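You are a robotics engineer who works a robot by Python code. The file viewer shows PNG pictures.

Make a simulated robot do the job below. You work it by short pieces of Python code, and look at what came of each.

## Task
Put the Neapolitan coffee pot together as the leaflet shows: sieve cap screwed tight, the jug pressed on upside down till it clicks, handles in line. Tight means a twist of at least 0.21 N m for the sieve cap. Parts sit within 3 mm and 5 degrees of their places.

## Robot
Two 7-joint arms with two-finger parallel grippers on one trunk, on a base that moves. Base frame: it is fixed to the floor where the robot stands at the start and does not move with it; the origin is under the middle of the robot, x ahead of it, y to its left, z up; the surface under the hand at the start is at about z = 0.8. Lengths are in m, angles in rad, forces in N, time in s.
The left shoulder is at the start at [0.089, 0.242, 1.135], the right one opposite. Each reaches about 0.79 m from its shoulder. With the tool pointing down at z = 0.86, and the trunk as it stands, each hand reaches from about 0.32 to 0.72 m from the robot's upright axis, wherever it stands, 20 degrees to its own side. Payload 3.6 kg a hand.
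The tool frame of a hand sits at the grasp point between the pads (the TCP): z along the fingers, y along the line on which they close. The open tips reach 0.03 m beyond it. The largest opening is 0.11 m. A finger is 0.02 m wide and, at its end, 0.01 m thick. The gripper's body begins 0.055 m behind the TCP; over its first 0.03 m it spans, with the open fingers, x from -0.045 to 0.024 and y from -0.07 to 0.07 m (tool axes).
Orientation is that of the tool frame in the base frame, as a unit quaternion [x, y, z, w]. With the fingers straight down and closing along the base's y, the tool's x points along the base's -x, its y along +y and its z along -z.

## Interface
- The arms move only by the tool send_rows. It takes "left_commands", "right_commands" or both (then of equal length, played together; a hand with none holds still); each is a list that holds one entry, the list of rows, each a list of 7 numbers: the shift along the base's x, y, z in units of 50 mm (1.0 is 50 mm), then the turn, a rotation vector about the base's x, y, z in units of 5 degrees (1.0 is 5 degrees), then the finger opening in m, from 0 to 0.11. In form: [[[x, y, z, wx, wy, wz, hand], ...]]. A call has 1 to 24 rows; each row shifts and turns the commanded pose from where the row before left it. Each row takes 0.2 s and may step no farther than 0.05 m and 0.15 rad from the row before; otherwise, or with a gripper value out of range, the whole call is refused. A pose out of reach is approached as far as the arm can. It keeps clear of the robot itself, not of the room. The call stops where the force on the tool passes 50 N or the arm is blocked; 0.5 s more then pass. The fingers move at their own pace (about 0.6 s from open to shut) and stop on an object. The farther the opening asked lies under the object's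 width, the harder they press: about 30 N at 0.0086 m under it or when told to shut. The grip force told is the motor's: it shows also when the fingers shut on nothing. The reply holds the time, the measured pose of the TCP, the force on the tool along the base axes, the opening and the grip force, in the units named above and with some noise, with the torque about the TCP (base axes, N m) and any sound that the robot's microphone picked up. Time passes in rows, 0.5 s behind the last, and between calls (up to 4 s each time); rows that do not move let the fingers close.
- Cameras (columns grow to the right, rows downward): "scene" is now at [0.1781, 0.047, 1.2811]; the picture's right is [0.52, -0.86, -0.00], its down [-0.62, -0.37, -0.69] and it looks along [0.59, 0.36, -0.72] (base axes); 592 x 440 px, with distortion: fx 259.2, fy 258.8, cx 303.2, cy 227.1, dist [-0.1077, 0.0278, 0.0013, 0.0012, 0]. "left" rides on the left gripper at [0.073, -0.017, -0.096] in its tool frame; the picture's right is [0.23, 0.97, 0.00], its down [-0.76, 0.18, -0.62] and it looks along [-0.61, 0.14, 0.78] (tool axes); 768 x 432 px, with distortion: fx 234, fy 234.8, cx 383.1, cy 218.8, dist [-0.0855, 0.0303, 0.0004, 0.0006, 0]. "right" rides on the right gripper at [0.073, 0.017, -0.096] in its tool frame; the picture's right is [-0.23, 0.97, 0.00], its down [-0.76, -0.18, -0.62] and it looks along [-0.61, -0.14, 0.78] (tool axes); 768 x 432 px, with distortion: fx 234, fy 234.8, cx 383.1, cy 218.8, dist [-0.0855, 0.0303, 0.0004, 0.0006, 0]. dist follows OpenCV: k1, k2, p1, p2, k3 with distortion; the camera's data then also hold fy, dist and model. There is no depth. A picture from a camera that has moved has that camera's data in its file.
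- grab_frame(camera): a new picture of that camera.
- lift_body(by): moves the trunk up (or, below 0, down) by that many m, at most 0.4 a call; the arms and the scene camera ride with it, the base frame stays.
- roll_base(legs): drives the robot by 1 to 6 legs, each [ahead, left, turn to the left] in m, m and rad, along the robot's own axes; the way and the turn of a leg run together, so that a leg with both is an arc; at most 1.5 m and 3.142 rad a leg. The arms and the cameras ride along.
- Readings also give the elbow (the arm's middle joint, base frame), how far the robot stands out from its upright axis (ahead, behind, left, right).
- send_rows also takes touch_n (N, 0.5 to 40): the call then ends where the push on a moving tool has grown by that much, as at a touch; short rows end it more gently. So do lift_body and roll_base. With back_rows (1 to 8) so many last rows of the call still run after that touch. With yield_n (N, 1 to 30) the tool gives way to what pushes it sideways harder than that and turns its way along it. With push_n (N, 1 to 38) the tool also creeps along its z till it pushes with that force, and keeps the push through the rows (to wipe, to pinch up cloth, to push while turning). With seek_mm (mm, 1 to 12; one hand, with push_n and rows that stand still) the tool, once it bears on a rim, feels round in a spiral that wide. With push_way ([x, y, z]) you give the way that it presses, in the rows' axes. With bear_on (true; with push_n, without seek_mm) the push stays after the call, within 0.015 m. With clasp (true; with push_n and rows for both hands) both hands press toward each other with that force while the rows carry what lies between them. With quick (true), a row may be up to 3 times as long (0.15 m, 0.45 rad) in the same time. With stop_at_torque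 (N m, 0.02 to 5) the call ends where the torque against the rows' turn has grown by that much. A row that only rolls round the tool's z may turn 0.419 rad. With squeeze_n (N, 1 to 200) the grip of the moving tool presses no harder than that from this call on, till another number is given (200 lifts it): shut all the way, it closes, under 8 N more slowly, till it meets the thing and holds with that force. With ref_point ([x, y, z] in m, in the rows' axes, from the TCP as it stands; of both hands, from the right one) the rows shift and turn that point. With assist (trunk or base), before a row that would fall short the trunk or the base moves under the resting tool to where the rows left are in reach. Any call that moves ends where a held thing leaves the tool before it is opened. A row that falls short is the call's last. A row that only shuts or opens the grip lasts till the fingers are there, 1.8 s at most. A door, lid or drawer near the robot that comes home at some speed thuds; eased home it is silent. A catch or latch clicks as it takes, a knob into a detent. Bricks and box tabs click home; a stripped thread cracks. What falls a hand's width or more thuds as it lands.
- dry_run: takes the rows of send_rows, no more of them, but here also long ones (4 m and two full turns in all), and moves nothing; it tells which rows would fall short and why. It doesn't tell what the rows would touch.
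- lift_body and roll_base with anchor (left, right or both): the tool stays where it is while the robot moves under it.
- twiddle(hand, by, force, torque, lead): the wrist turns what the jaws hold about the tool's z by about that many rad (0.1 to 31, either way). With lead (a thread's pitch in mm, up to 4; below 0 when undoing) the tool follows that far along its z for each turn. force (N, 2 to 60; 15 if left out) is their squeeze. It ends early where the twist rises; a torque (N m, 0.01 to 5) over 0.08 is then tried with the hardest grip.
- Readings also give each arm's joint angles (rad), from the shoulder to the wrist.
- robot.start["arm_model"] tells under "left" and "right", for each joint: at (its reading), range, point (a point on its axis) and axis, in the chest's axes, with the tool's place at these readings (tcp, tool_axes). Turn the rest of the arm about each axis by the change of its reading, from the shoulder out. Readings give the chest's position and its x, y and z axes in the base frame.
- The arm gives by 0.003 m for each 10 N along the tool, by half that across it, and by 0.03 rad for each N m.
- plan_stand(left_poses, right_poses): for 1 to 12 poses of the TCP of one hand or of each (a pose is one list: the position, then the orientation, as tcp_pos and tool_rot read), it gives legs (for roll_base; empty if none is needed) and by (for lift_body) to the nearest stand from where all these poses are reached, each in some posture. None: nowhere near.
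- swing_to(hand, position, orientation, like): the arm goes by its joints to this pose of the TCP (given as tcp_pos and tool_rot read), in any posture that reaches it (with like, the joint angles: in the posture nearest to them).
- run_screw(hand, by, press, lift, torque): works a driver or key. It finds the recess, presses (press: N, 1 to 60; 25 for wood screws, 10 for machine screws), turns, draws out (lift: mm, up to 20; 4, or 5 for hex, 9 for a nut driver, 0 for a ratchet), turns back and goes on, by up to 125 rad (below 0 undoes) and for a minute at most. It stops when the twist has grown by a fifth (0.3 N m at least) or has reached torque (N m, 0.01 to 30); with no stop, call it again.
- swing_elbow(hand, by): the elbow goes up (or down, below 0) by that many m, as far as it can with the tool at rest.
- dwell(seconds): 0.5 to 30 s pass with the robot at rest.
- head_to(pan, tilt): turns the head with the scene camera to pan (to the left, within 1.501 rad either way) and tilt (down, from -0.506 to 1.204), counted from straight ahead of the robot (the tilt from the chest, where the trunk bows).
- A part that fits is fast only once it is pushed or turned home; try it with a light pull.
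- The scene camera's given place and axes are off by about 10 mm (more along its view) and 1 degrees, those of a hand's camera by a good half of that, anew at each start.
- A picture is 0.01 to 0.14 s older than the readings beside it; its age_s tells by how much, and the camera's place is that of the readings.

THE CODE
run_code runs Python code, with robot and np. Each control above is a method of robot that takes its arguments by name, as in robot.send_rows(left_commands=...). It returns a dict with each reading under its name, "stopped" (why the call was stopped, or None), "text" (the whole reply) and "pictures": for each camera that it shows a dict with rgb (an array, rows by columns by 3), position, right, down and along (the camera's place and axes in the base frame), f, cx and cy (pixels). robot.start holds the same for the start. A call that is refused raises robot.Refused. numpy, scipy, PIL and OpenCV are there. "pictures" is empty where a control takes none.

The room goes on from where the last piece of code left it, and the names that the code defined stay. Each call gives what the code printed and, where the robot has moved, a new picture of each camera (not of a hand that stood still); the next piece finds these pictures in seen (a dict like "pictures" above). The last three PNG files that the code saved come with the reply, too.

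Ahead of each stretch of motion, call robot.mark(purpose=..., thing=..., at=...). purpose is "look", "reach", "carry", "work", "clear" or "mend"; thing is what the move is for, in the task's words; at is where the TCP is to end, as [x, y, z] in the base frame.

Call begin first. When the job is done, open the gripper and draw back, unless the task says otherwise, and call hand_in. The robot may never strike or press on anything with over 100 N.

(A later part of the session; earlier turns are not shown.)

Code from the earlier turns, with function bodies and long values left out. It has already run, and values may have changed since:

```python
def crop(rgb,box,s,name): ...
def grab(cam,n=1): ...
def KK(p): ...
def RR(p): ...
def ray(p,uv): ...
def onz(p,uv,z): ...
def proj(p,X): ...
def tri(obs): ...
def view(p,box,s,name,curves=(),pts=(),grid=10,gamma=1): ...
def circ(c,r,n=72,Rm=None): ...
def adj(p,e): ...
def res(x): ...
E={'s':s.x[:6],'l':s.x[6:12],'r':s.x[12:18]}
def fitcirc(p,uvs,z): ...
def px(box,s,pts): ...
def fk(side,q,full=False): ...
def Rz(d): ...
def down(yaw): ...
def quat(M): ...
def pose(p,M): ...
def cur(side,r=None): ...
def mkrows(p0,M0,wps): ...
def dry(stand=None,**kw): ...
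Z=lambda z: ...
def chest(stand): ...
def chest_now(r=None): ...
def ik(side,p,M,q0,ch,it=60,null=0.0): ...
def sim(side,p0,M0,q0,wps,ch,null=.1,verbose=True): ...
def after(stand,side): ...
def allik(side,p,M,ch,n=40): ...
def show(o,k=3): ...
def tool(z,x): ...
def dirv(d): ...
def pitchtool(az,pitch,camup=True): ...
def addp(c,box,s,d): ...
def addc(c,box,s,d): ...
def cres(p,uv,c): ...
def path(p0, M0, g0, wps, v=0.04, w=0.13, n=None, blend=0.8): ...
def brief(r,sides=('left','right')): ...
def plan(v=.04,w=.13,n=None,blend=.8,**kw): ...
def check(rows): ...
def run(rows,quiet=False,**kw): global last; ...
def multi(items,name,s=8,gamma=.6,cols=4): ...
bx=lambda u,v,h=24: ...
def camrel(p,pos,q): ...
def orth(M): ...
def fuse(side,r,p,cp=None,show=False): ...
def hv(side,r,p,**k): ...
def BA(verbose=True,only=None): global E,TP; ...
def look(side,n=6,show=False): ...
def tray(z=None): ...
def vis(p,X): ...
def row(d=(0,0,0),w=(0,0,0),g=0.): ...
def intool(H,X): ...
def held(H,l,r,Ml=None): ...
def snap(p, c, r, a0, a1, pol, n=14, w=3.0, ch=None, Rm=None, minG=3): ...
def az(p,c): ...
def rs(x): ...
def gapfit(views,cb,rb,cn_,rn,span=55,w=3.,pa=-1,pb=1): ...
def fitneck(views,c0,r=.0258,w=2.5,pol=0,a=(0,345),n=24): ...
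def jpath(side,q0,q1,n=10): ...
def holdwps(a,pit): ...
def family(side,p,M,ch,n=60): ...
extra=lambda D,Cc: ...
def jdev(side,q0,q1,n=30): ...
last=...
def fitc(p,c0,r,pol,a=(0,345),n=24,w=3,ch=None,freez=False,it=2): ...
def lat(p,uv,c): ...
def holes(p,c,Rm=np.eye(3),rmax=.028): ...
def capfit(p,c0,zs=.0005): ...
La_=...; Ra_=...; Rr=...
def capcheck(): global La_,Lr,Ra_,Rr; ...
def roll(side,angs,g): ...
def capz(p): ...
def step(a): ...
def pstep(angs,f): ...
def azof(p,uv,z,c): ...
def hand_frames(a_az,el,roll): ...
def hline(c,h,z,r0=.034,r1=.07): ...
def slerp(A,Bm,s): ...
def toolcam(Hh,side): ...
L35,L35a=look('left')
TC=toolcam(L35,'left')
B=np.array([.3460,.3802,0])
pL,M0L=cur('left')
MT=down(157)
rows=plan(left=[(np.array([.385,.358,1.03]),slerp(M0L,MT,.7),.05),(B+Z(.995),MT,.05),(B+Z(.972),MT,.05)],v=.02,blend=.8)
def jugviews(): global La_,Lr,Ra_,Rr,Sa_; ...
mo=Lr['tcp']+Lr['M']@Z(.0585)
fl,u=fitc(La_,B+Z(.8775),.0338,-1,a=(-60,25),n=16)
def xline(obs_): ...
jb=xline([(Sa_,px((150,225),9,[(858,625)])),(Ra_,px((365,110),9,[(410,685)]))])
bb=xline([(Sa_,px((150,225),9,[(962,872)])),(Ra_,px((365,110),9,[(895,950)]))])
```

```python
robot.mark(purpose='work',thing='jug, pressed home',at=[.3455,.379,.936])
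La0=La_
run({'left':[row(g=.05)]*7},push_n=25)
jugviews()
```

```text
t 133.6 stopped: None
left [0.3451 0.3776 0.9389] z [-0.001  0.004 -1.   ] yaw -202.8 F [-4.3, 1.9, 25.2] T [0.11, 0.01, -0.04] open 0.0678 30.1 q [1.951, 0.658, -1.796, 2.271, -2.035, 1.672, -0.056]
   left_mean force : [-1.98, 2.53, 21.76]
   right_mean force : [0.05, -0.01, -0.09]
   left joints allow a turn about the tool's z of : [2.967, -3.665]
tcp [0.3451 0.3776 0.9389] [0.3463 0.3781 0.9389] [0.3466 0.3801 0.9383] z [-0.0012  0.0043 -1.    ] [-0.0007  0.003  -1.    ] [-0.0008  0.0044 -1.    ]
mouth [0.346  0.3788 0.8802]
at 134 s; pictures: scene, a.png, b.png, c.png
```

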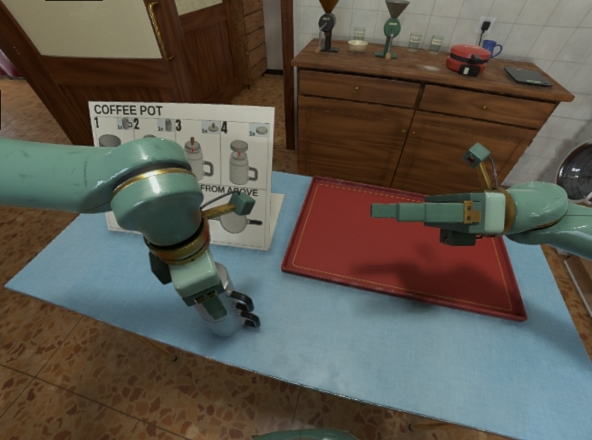

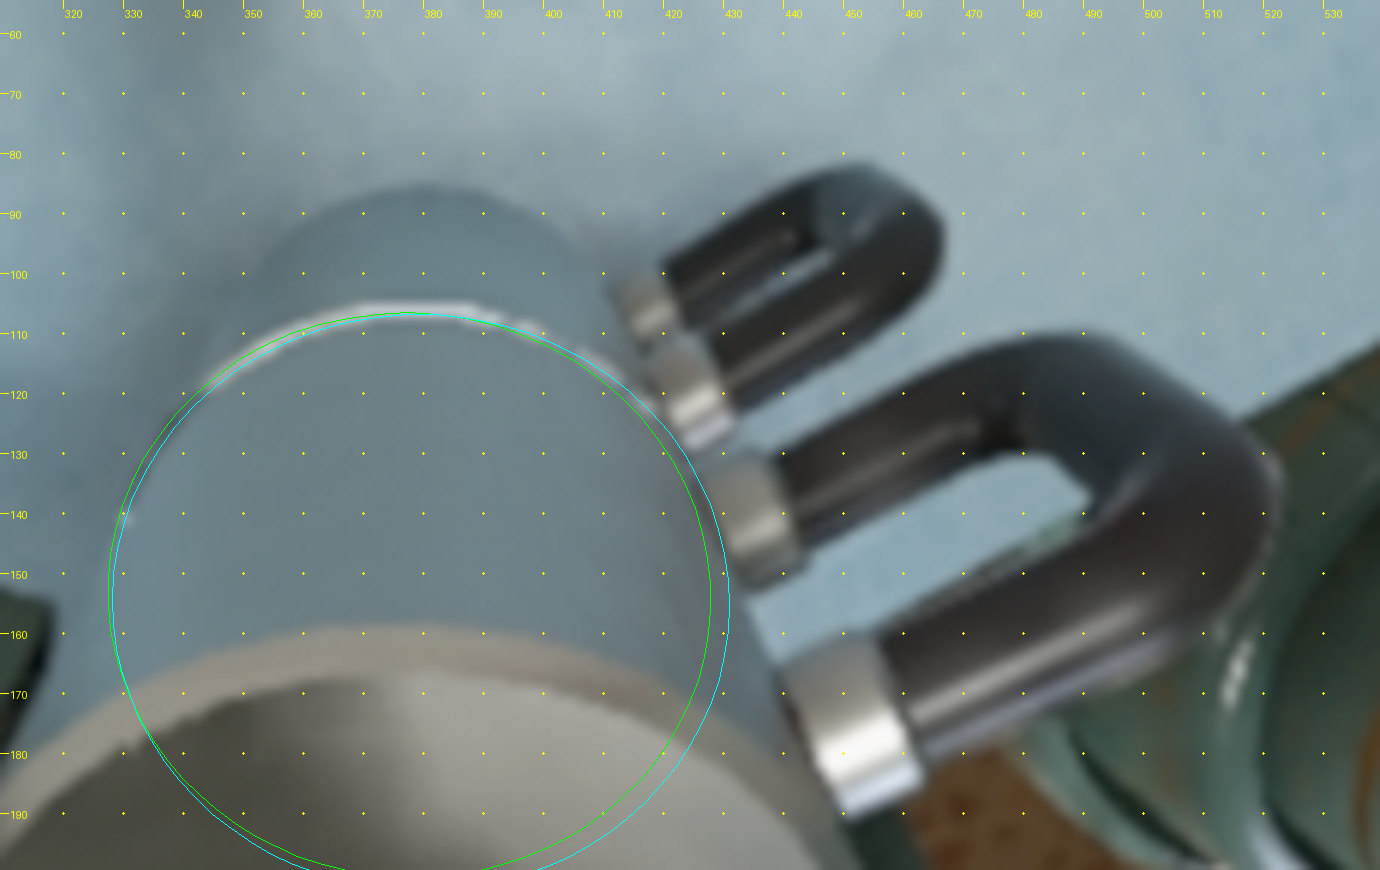

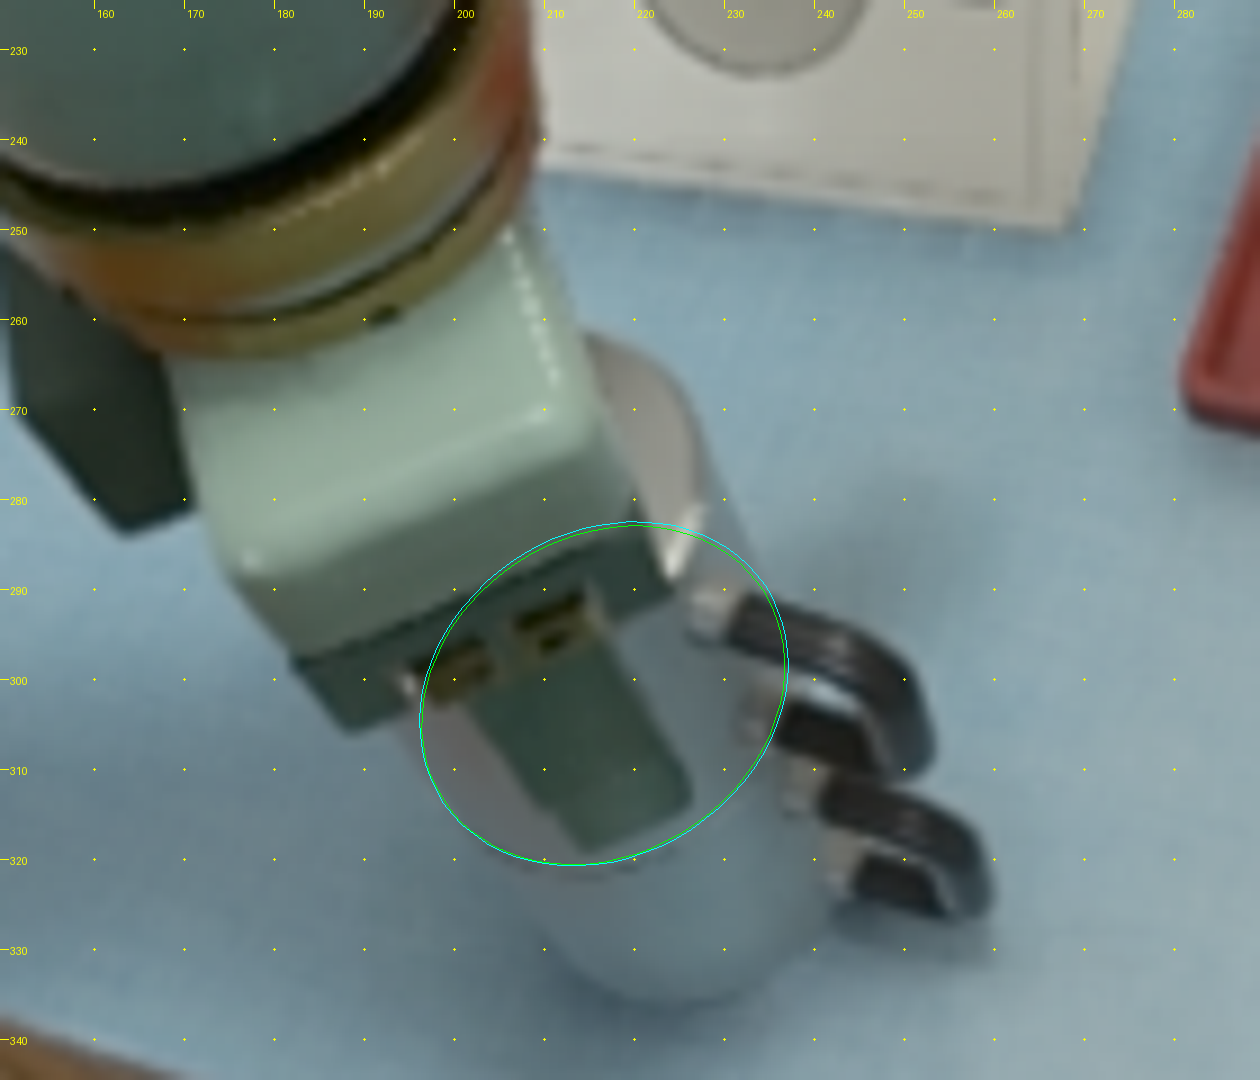

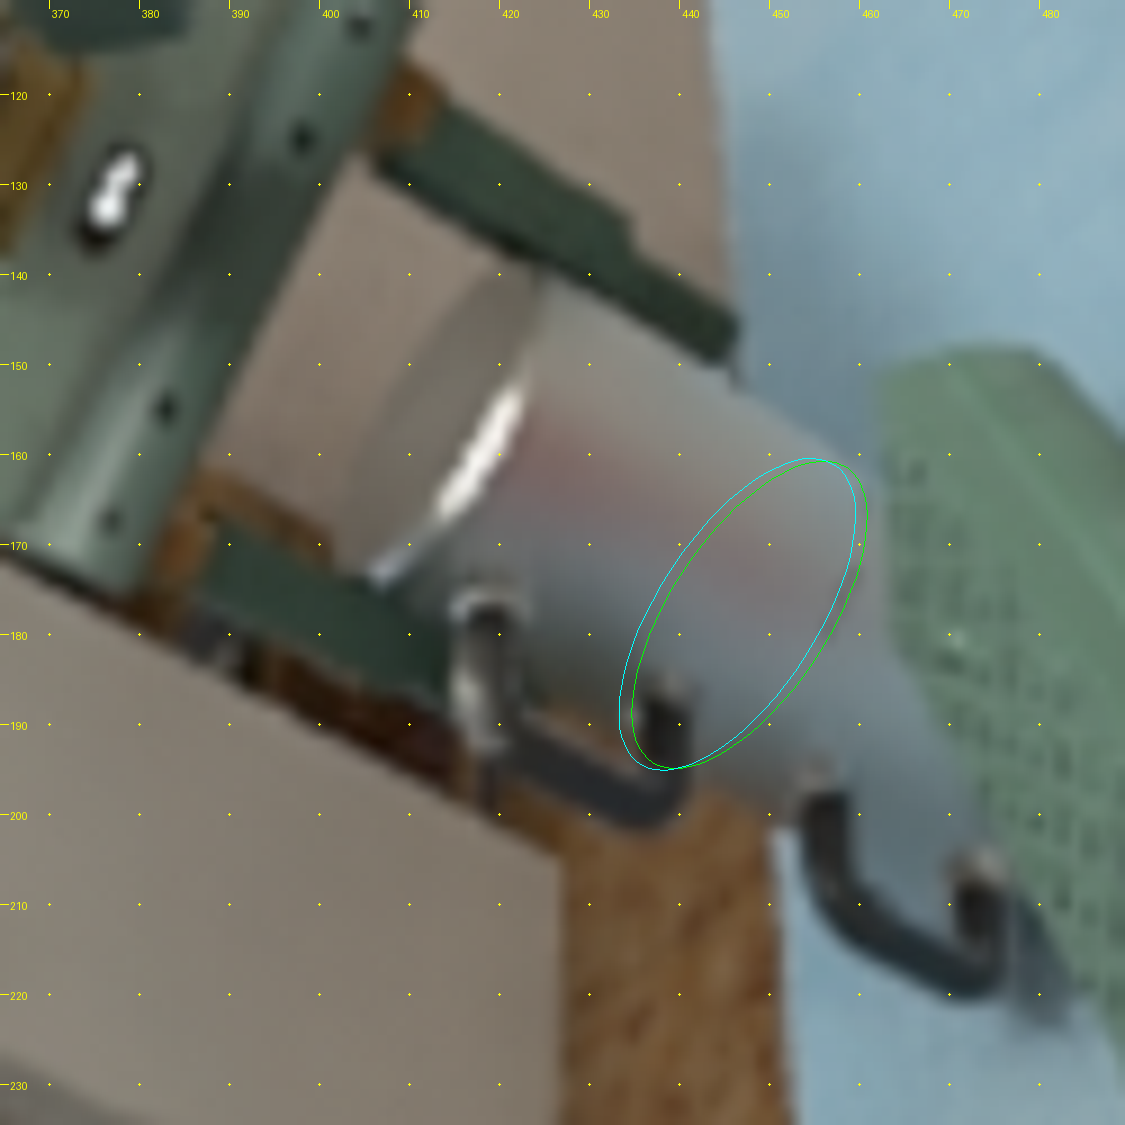

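```python
robot.mark(purpose='work',thing='jug, light pull to try the fit',at=[.3455,.379,.946])
La1,Ra1,Sa1=La_,Ra_,Sa_
run({'left':[row((0,0,.008),g=.05),row((0,0,.005),g=.05),row((0,0,.003),g=.05)]+[row(g=.05)]*3})
jugviews()
multi([(La1,(320,70,480,170)),(La_,(320,70,480,170))],'a.png',s=5,gamma=.9,cols=2)
multi([(Sa1,(180,265,275,345)),(Sa_,(180,265,275,345))],'b.png',s=8,gamma=.8,cols=2)
multi([(Ra1,(390,125,490,230)),(Ra_,(390,125,490,230))],'c.png',s=8,gamma=.9,cols=2)
```

```text
t 134.8 stopped: None
left [0.3445 0.3792 0.944 ] z [-0.003  0.005 -1.   ] yaw -202.8 F [-0.4, 0.0, -0.2] T [-0.02, 0.0, 0.0] open 0.0678 30.2 q [1.963, 0.665, -1.789, 2.276, -2.025, 1.681, -0.061]
   left_mean force : [-0.02, 0.19, 0.2]
   right_mean force : [0.38, 0.31, -0.39]
   left joints allow a turn about the tool's z of : [2.967, -3.665]
tcp [0.3445 0.3792 0.944 ] [0.3457 0.3799 0.9441] [0.345  0.3808 0.9431] z [-0.0031  0.0047 -1.    ] [-0.0019  0.0048 -1.    ] [-0.001   0.0048 -1.    ]
mouth [0.345  0.3802 0.8852]
at 135 s; pictures: scene, left, a.png, b.png, c.png
```

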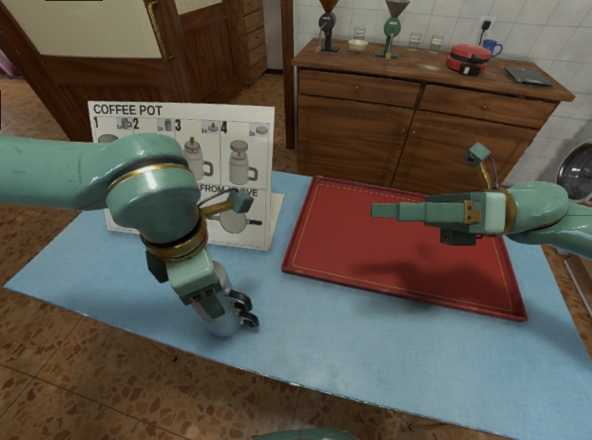

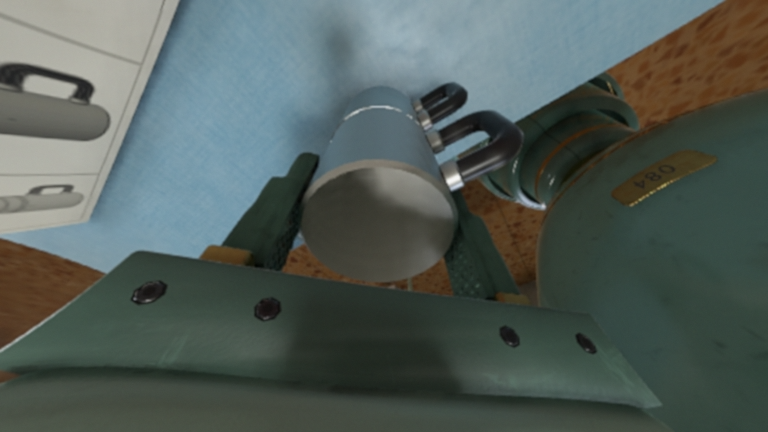

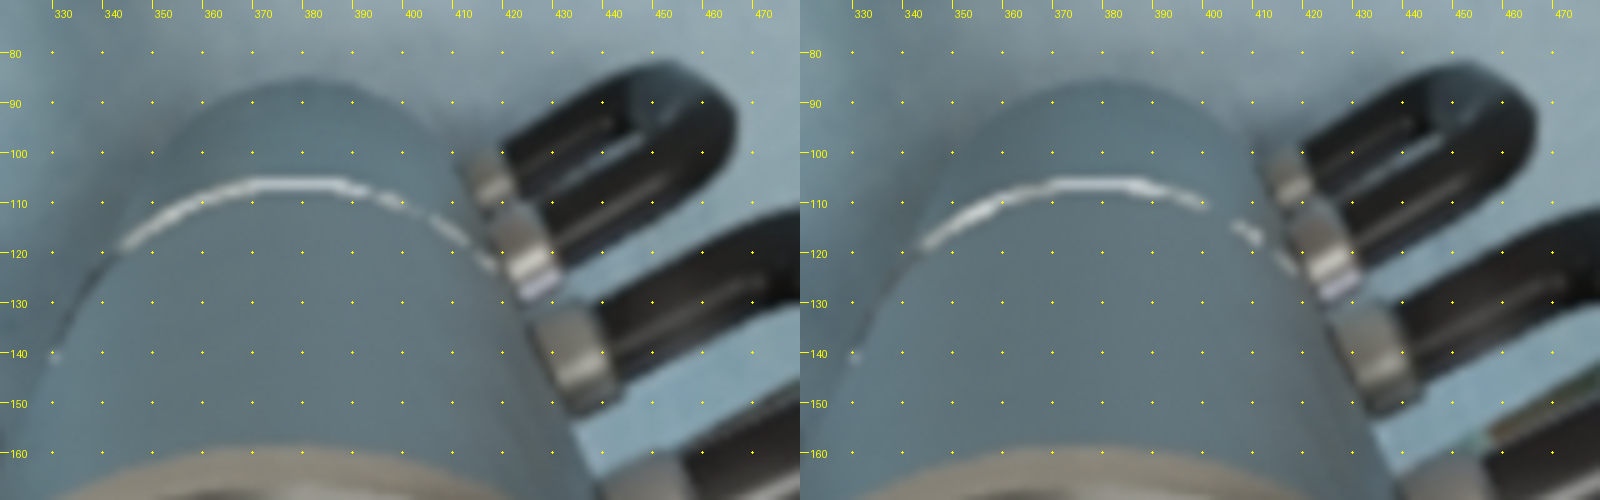

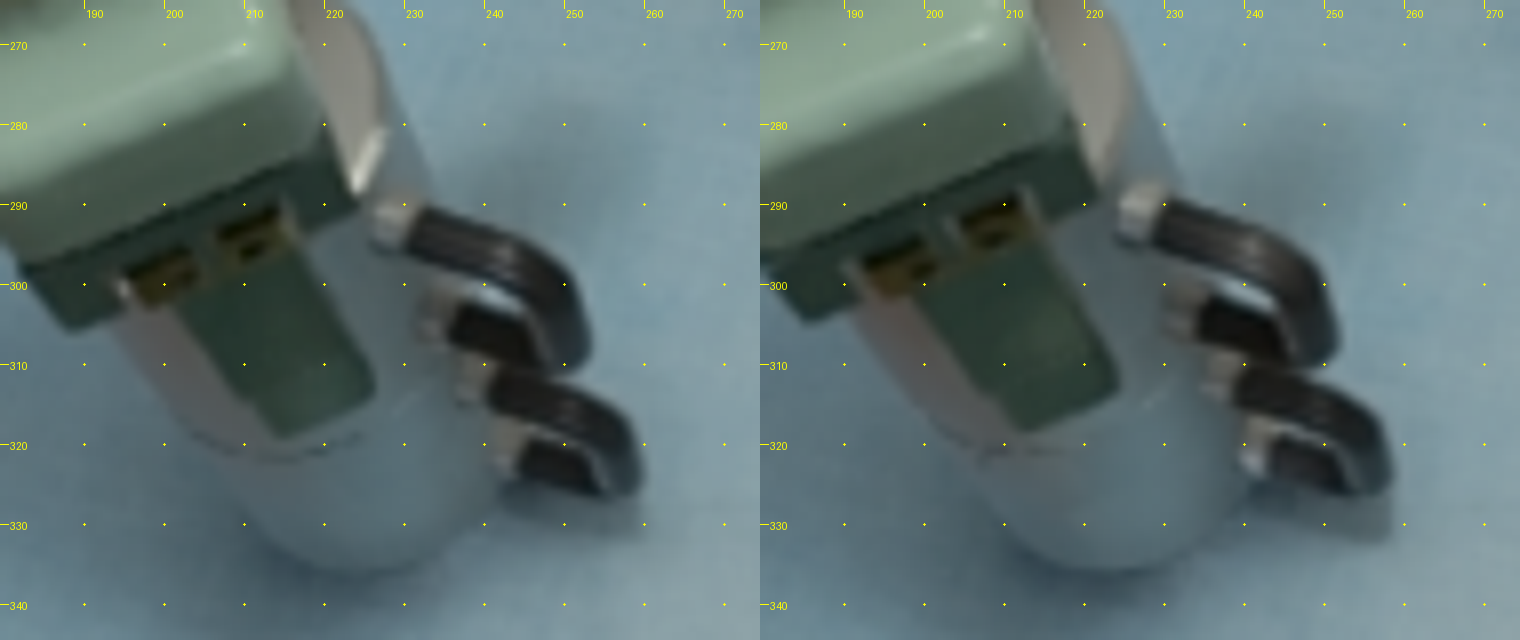

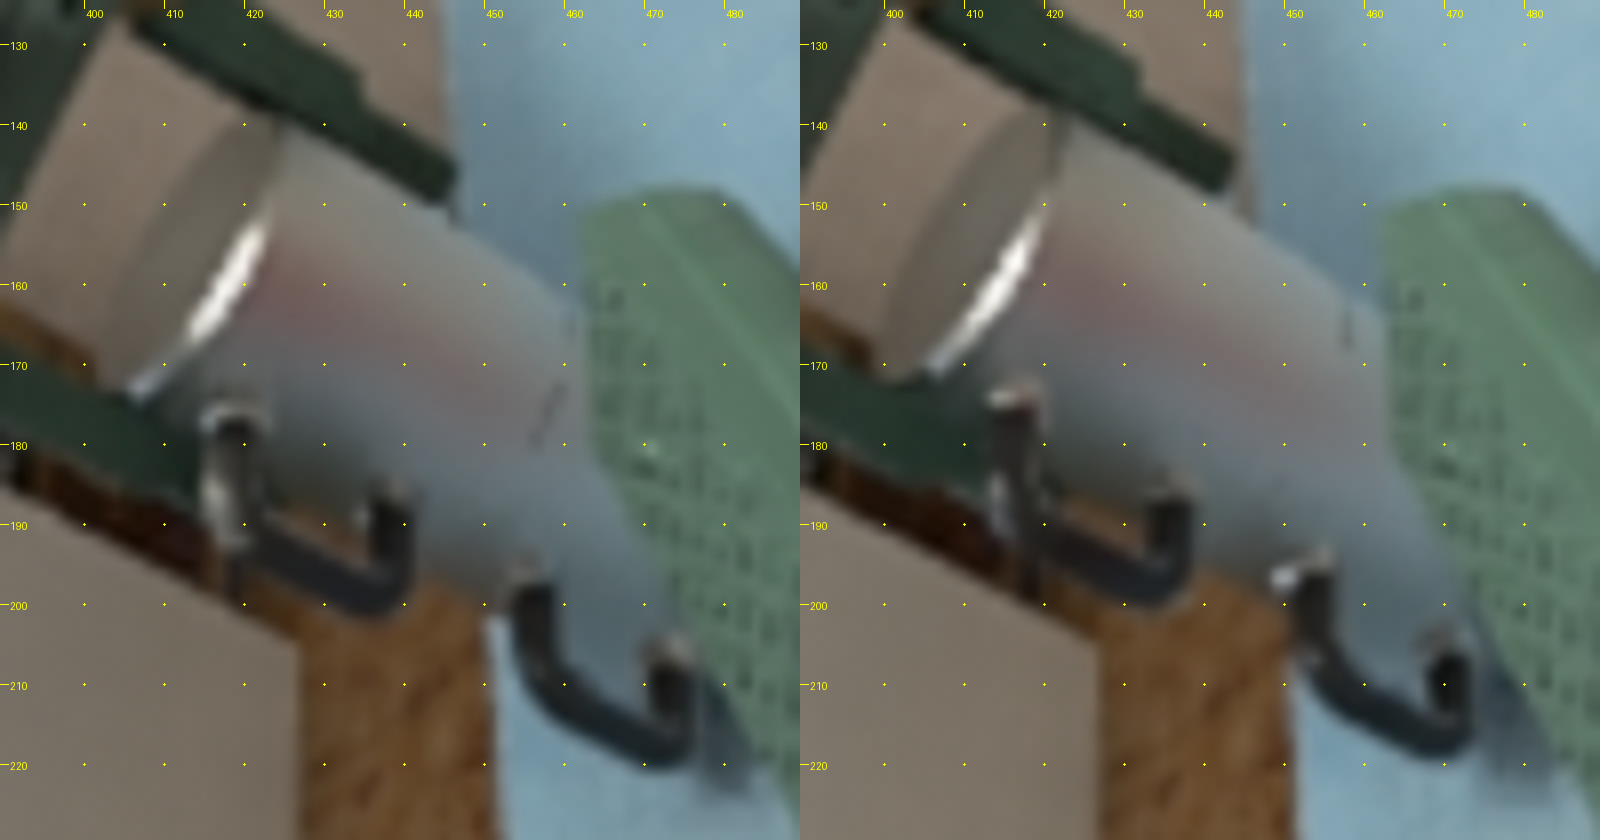

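```python
print(cur('left'))
robot.mark(purpose='carry',thing='coffee pot',at=[0.345,0.380,0.939])
r=run({'left':[row((0,0,-.002),g=.05)]*4},touch_n=3)
print(r['text'] if isinstance(r,dict) else r)
```

```text
(array([0.3445, 0.3792, 0.944 ]), array([[ 0.9216, -0.3882, -0.0031],
       [-0.3882, -0.9216,  0.0047],
       [-0.0047, -0.0031, -1.    ]]))
t 136.4 stopped: stopped in row 4 (left hand): the force on the tool changed by as much as was asked; the commanded pose now lies on the row's line, as far along as the tool got
left [0.3457 0.3803 0.9379] z [-0.001  0.004 -1.   ] yaw -202.8 F [0.3, 1.5, 1.3] T [0.04, -0.08, 0.02] open 0.0678 30.3 q [1.953, 0.663, -1.796, 2.278, -2.037, 1.674, -0.056]
   left joints allow a turn about the tool's z of : [2.967, -3.665]
   stopped in row 4 (left hand) : the force on the tool changed by as much as was asked; the commanded pose now lies on the row's line, as far along as the tool got
t: 136.4
left_tcp_pos: [0.3457, 0.3803, 0.9379]
left_tool_rot: [0.98, -0.198, -0.001, -0.002]
left_force: [0.3, 1.5, 1.3]
left_torque: [0.04, -0.08, 0.02]
left_opening: 0.0678
left_gripper_force: 30.3
left_joint angles: [1.953, 0.663, -1.796, 2.278, -2.037, 1.674, -0.056]
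left_elbow: [0.1346, 0.572, 1.178]
right_tcp_pos: [0.5613, 0.2006, 1.0389]
right_tool_rot: [-0.52, -0.475, -0.032, 0.709]
right_force: [0.5, 0.4, -0.4]
right_torque: [-0.01, -0.03, -0.04]
right_opening: 0.0925
right_gripper_force: 0.1
right_joint angles: [1.052, 1.276, -1.101, 2.138, -0.387, 0.813, -1.131]
right_elbow: [0.6546, -0.2286, 1.0704]
left joints allow a turn about the tool's z of: [2.967, -3.665]
trunk travel left (down, up): [-0.253, 0.51]
robot x, y, heading: [0.1584, 0.0345, 0.746]
stands out: [0.494, 0.289, 0.478, 0.604]
chest position: [0.2095, 0.0804, 1.1398]
chest axes: [[0.7211, 0.6652, -0.1936], [-0.678, 0.735, 0.0], [0.1424, 0.1313, 0.9811]]
head pan, tilt: [-0.08, 0.85]
stopped in row 4 (left hand): the force on the tool changed by as much as was asked; the commanded pose now lies on the row's line, as far along as the tool got
at 136 s; pictures: scene, left
```

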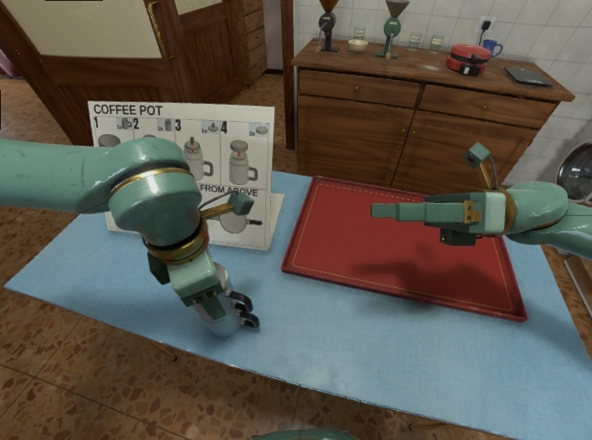

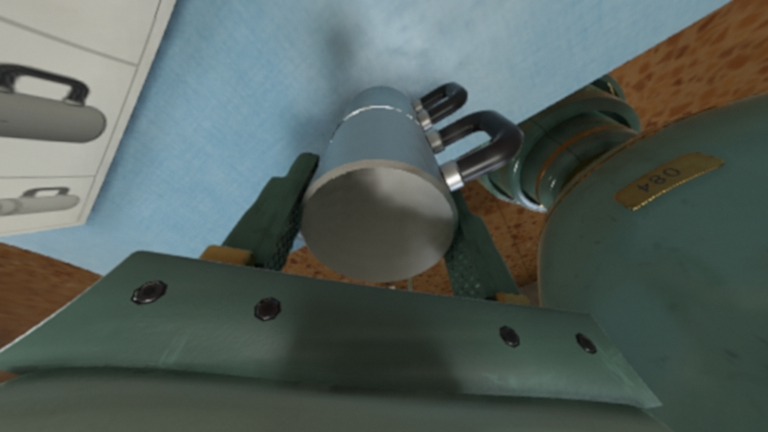

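```python
robot.mark(purpose='clear',thing='coffee pot',at=[0.345,0.380,1.058])
rows={'left':[row(g=.092)]*3+[row((0,0,d),g=.092) for d in (.008,.016,.024,.028,.024,.014,.006)]}
try:
    print(check(rows))
except Exception as e:
    print('check err',e)
import inspect
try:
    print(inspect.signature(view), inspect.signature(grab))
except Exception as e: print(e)
r=run(rows)
```

```text
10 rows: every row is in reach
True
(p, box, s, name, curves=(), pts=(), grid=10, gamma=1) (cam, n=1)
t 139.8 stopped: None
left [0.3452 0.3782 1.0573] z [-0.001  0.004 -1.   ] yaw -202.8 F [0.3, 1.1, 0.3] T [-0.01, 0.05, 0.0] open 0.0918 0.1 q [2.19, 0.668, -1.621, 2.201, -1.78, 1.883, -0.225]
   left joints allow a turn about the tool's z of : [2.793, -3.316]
at 140 s; pictures: scene, left
```

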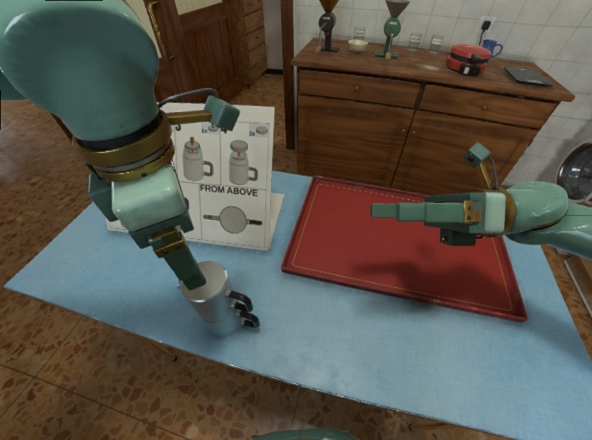

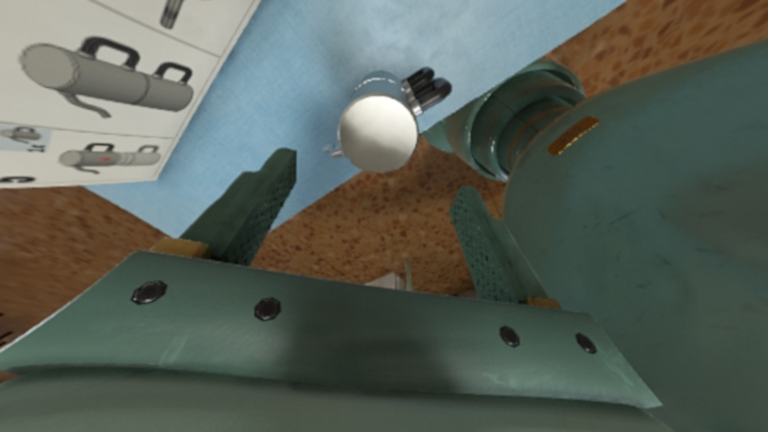

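```python
from PIL import Image
import cv2
def avg(cam,n=5):
    ps=[robot.grab_frame(camera=cam)['pictures'][cam] for _ in range(n)]
    p=dict(ps[-1]); p['rgb']=np.mean([q['rgb'].astype(float) for q in ps],0).astype(np.uint8); return p
pl=avg('left'); psn=avg('scene'); pr=avg('right')
D={'left':([-0.0855,0.0303,0.0004,0.0006,0],234,234.8,383.1,218.8),'right':([-0.0855,0.0303,0.0004,0.0006,0],234,234.8,383.1,218.8),'scene':([-0.1077,0.0278,0.0013,0.0012,0],259.2,258.8,303.2,227.1)}
def pj(p,cam,X):
    d,fx,fy,cx,cy=D[cam]
    R=np.array([p['right'],p['down'],p['along']]); Y=(np.atleast_2d(X)-np.array(p['position']))@R.T
    return cv2.projectPoints(Y,np.zeros(3),np.zeros(3),np.array([[fx,0,cx],[0,fy,cy],[0,0,1.]]),np.array(d,float))[0].reshape(-1,2)
for p,cam,h in ((pl,'left',80),(psn,'scene',70),(pr,'right',100)):
    u,v=pj(p,cam,[0.346,0.380,0.89])[0]; print(cam,u,v)
    im=Image.fromarray(p['rgb']).crop((int(u-h),int(v-h),int(u+h),int(v+h))).resize((900,900),Image.BICUBIC)
    im.save(f'final_{cam}.png')
```

```text
left 381.6819741715077 120.54154692919234
scene 210.322728591277 304.8012073355674
right 440.0071915731362 176.8354787386669
at 140 s; pictures: final_left.png, final_scene.png, final_right.png
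```

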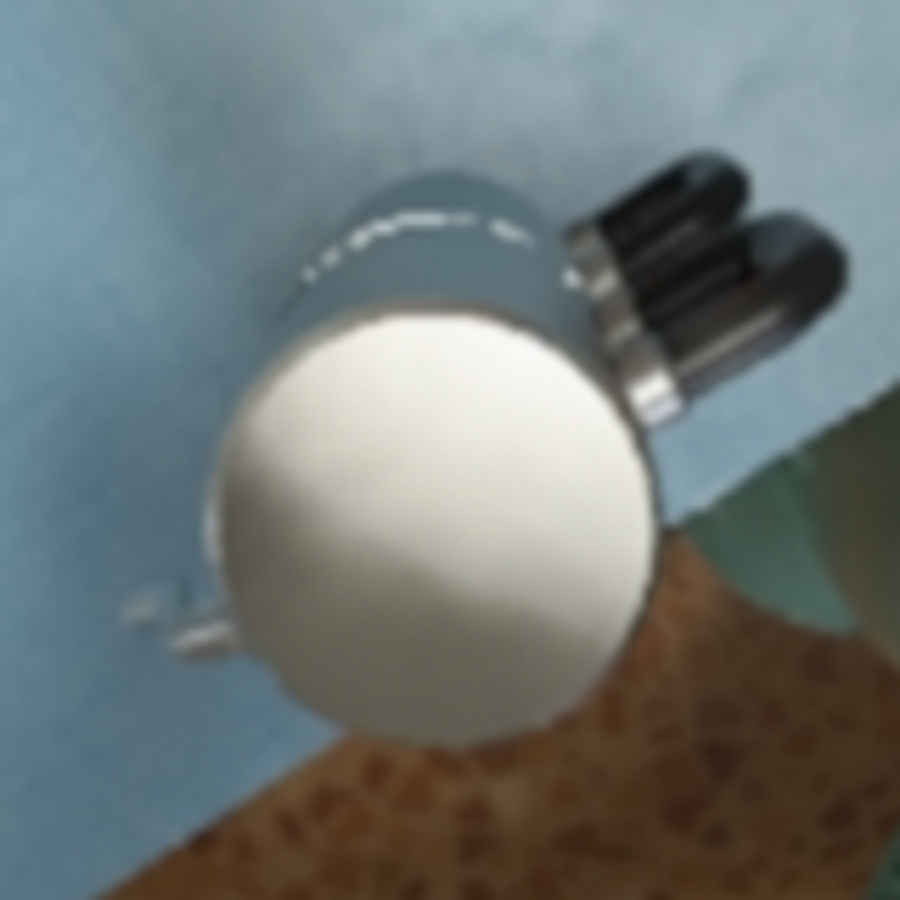

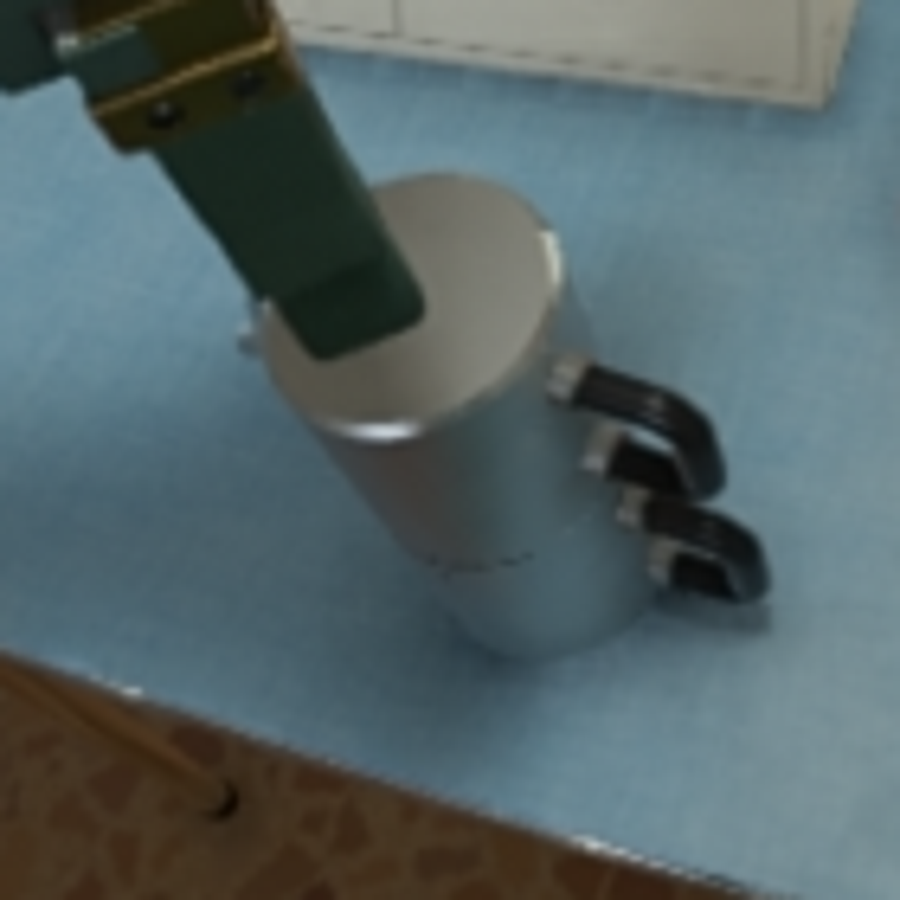

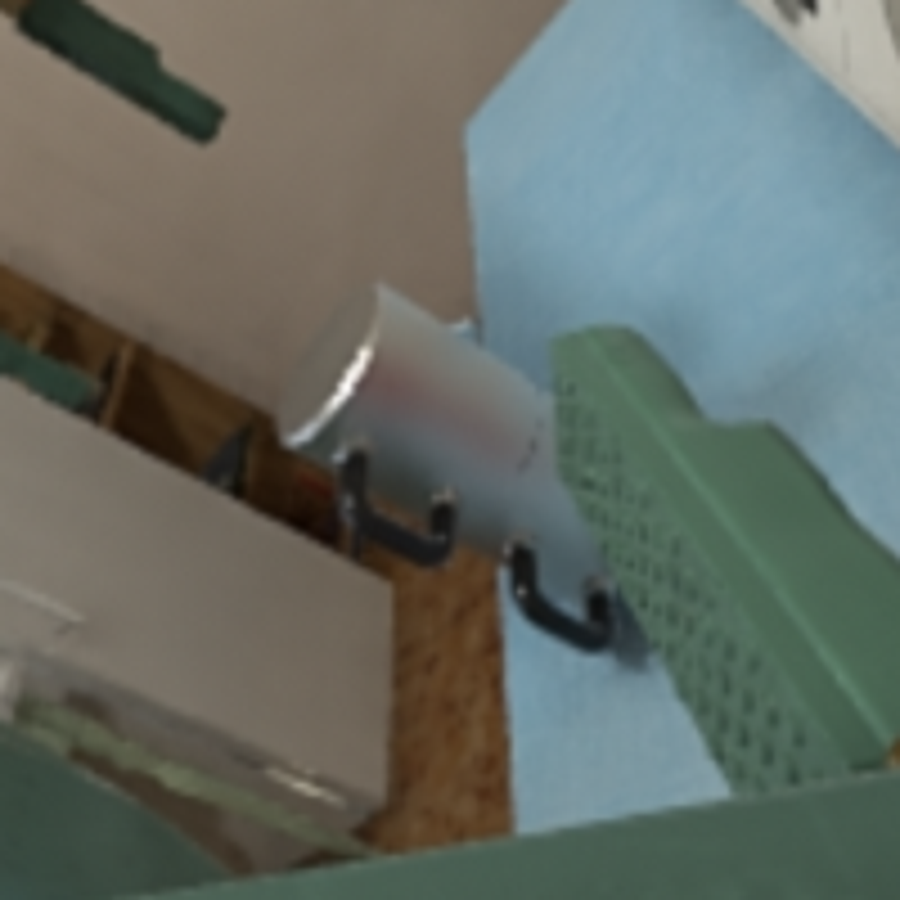

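Request:
hand_in()

```text
Handed in.
```

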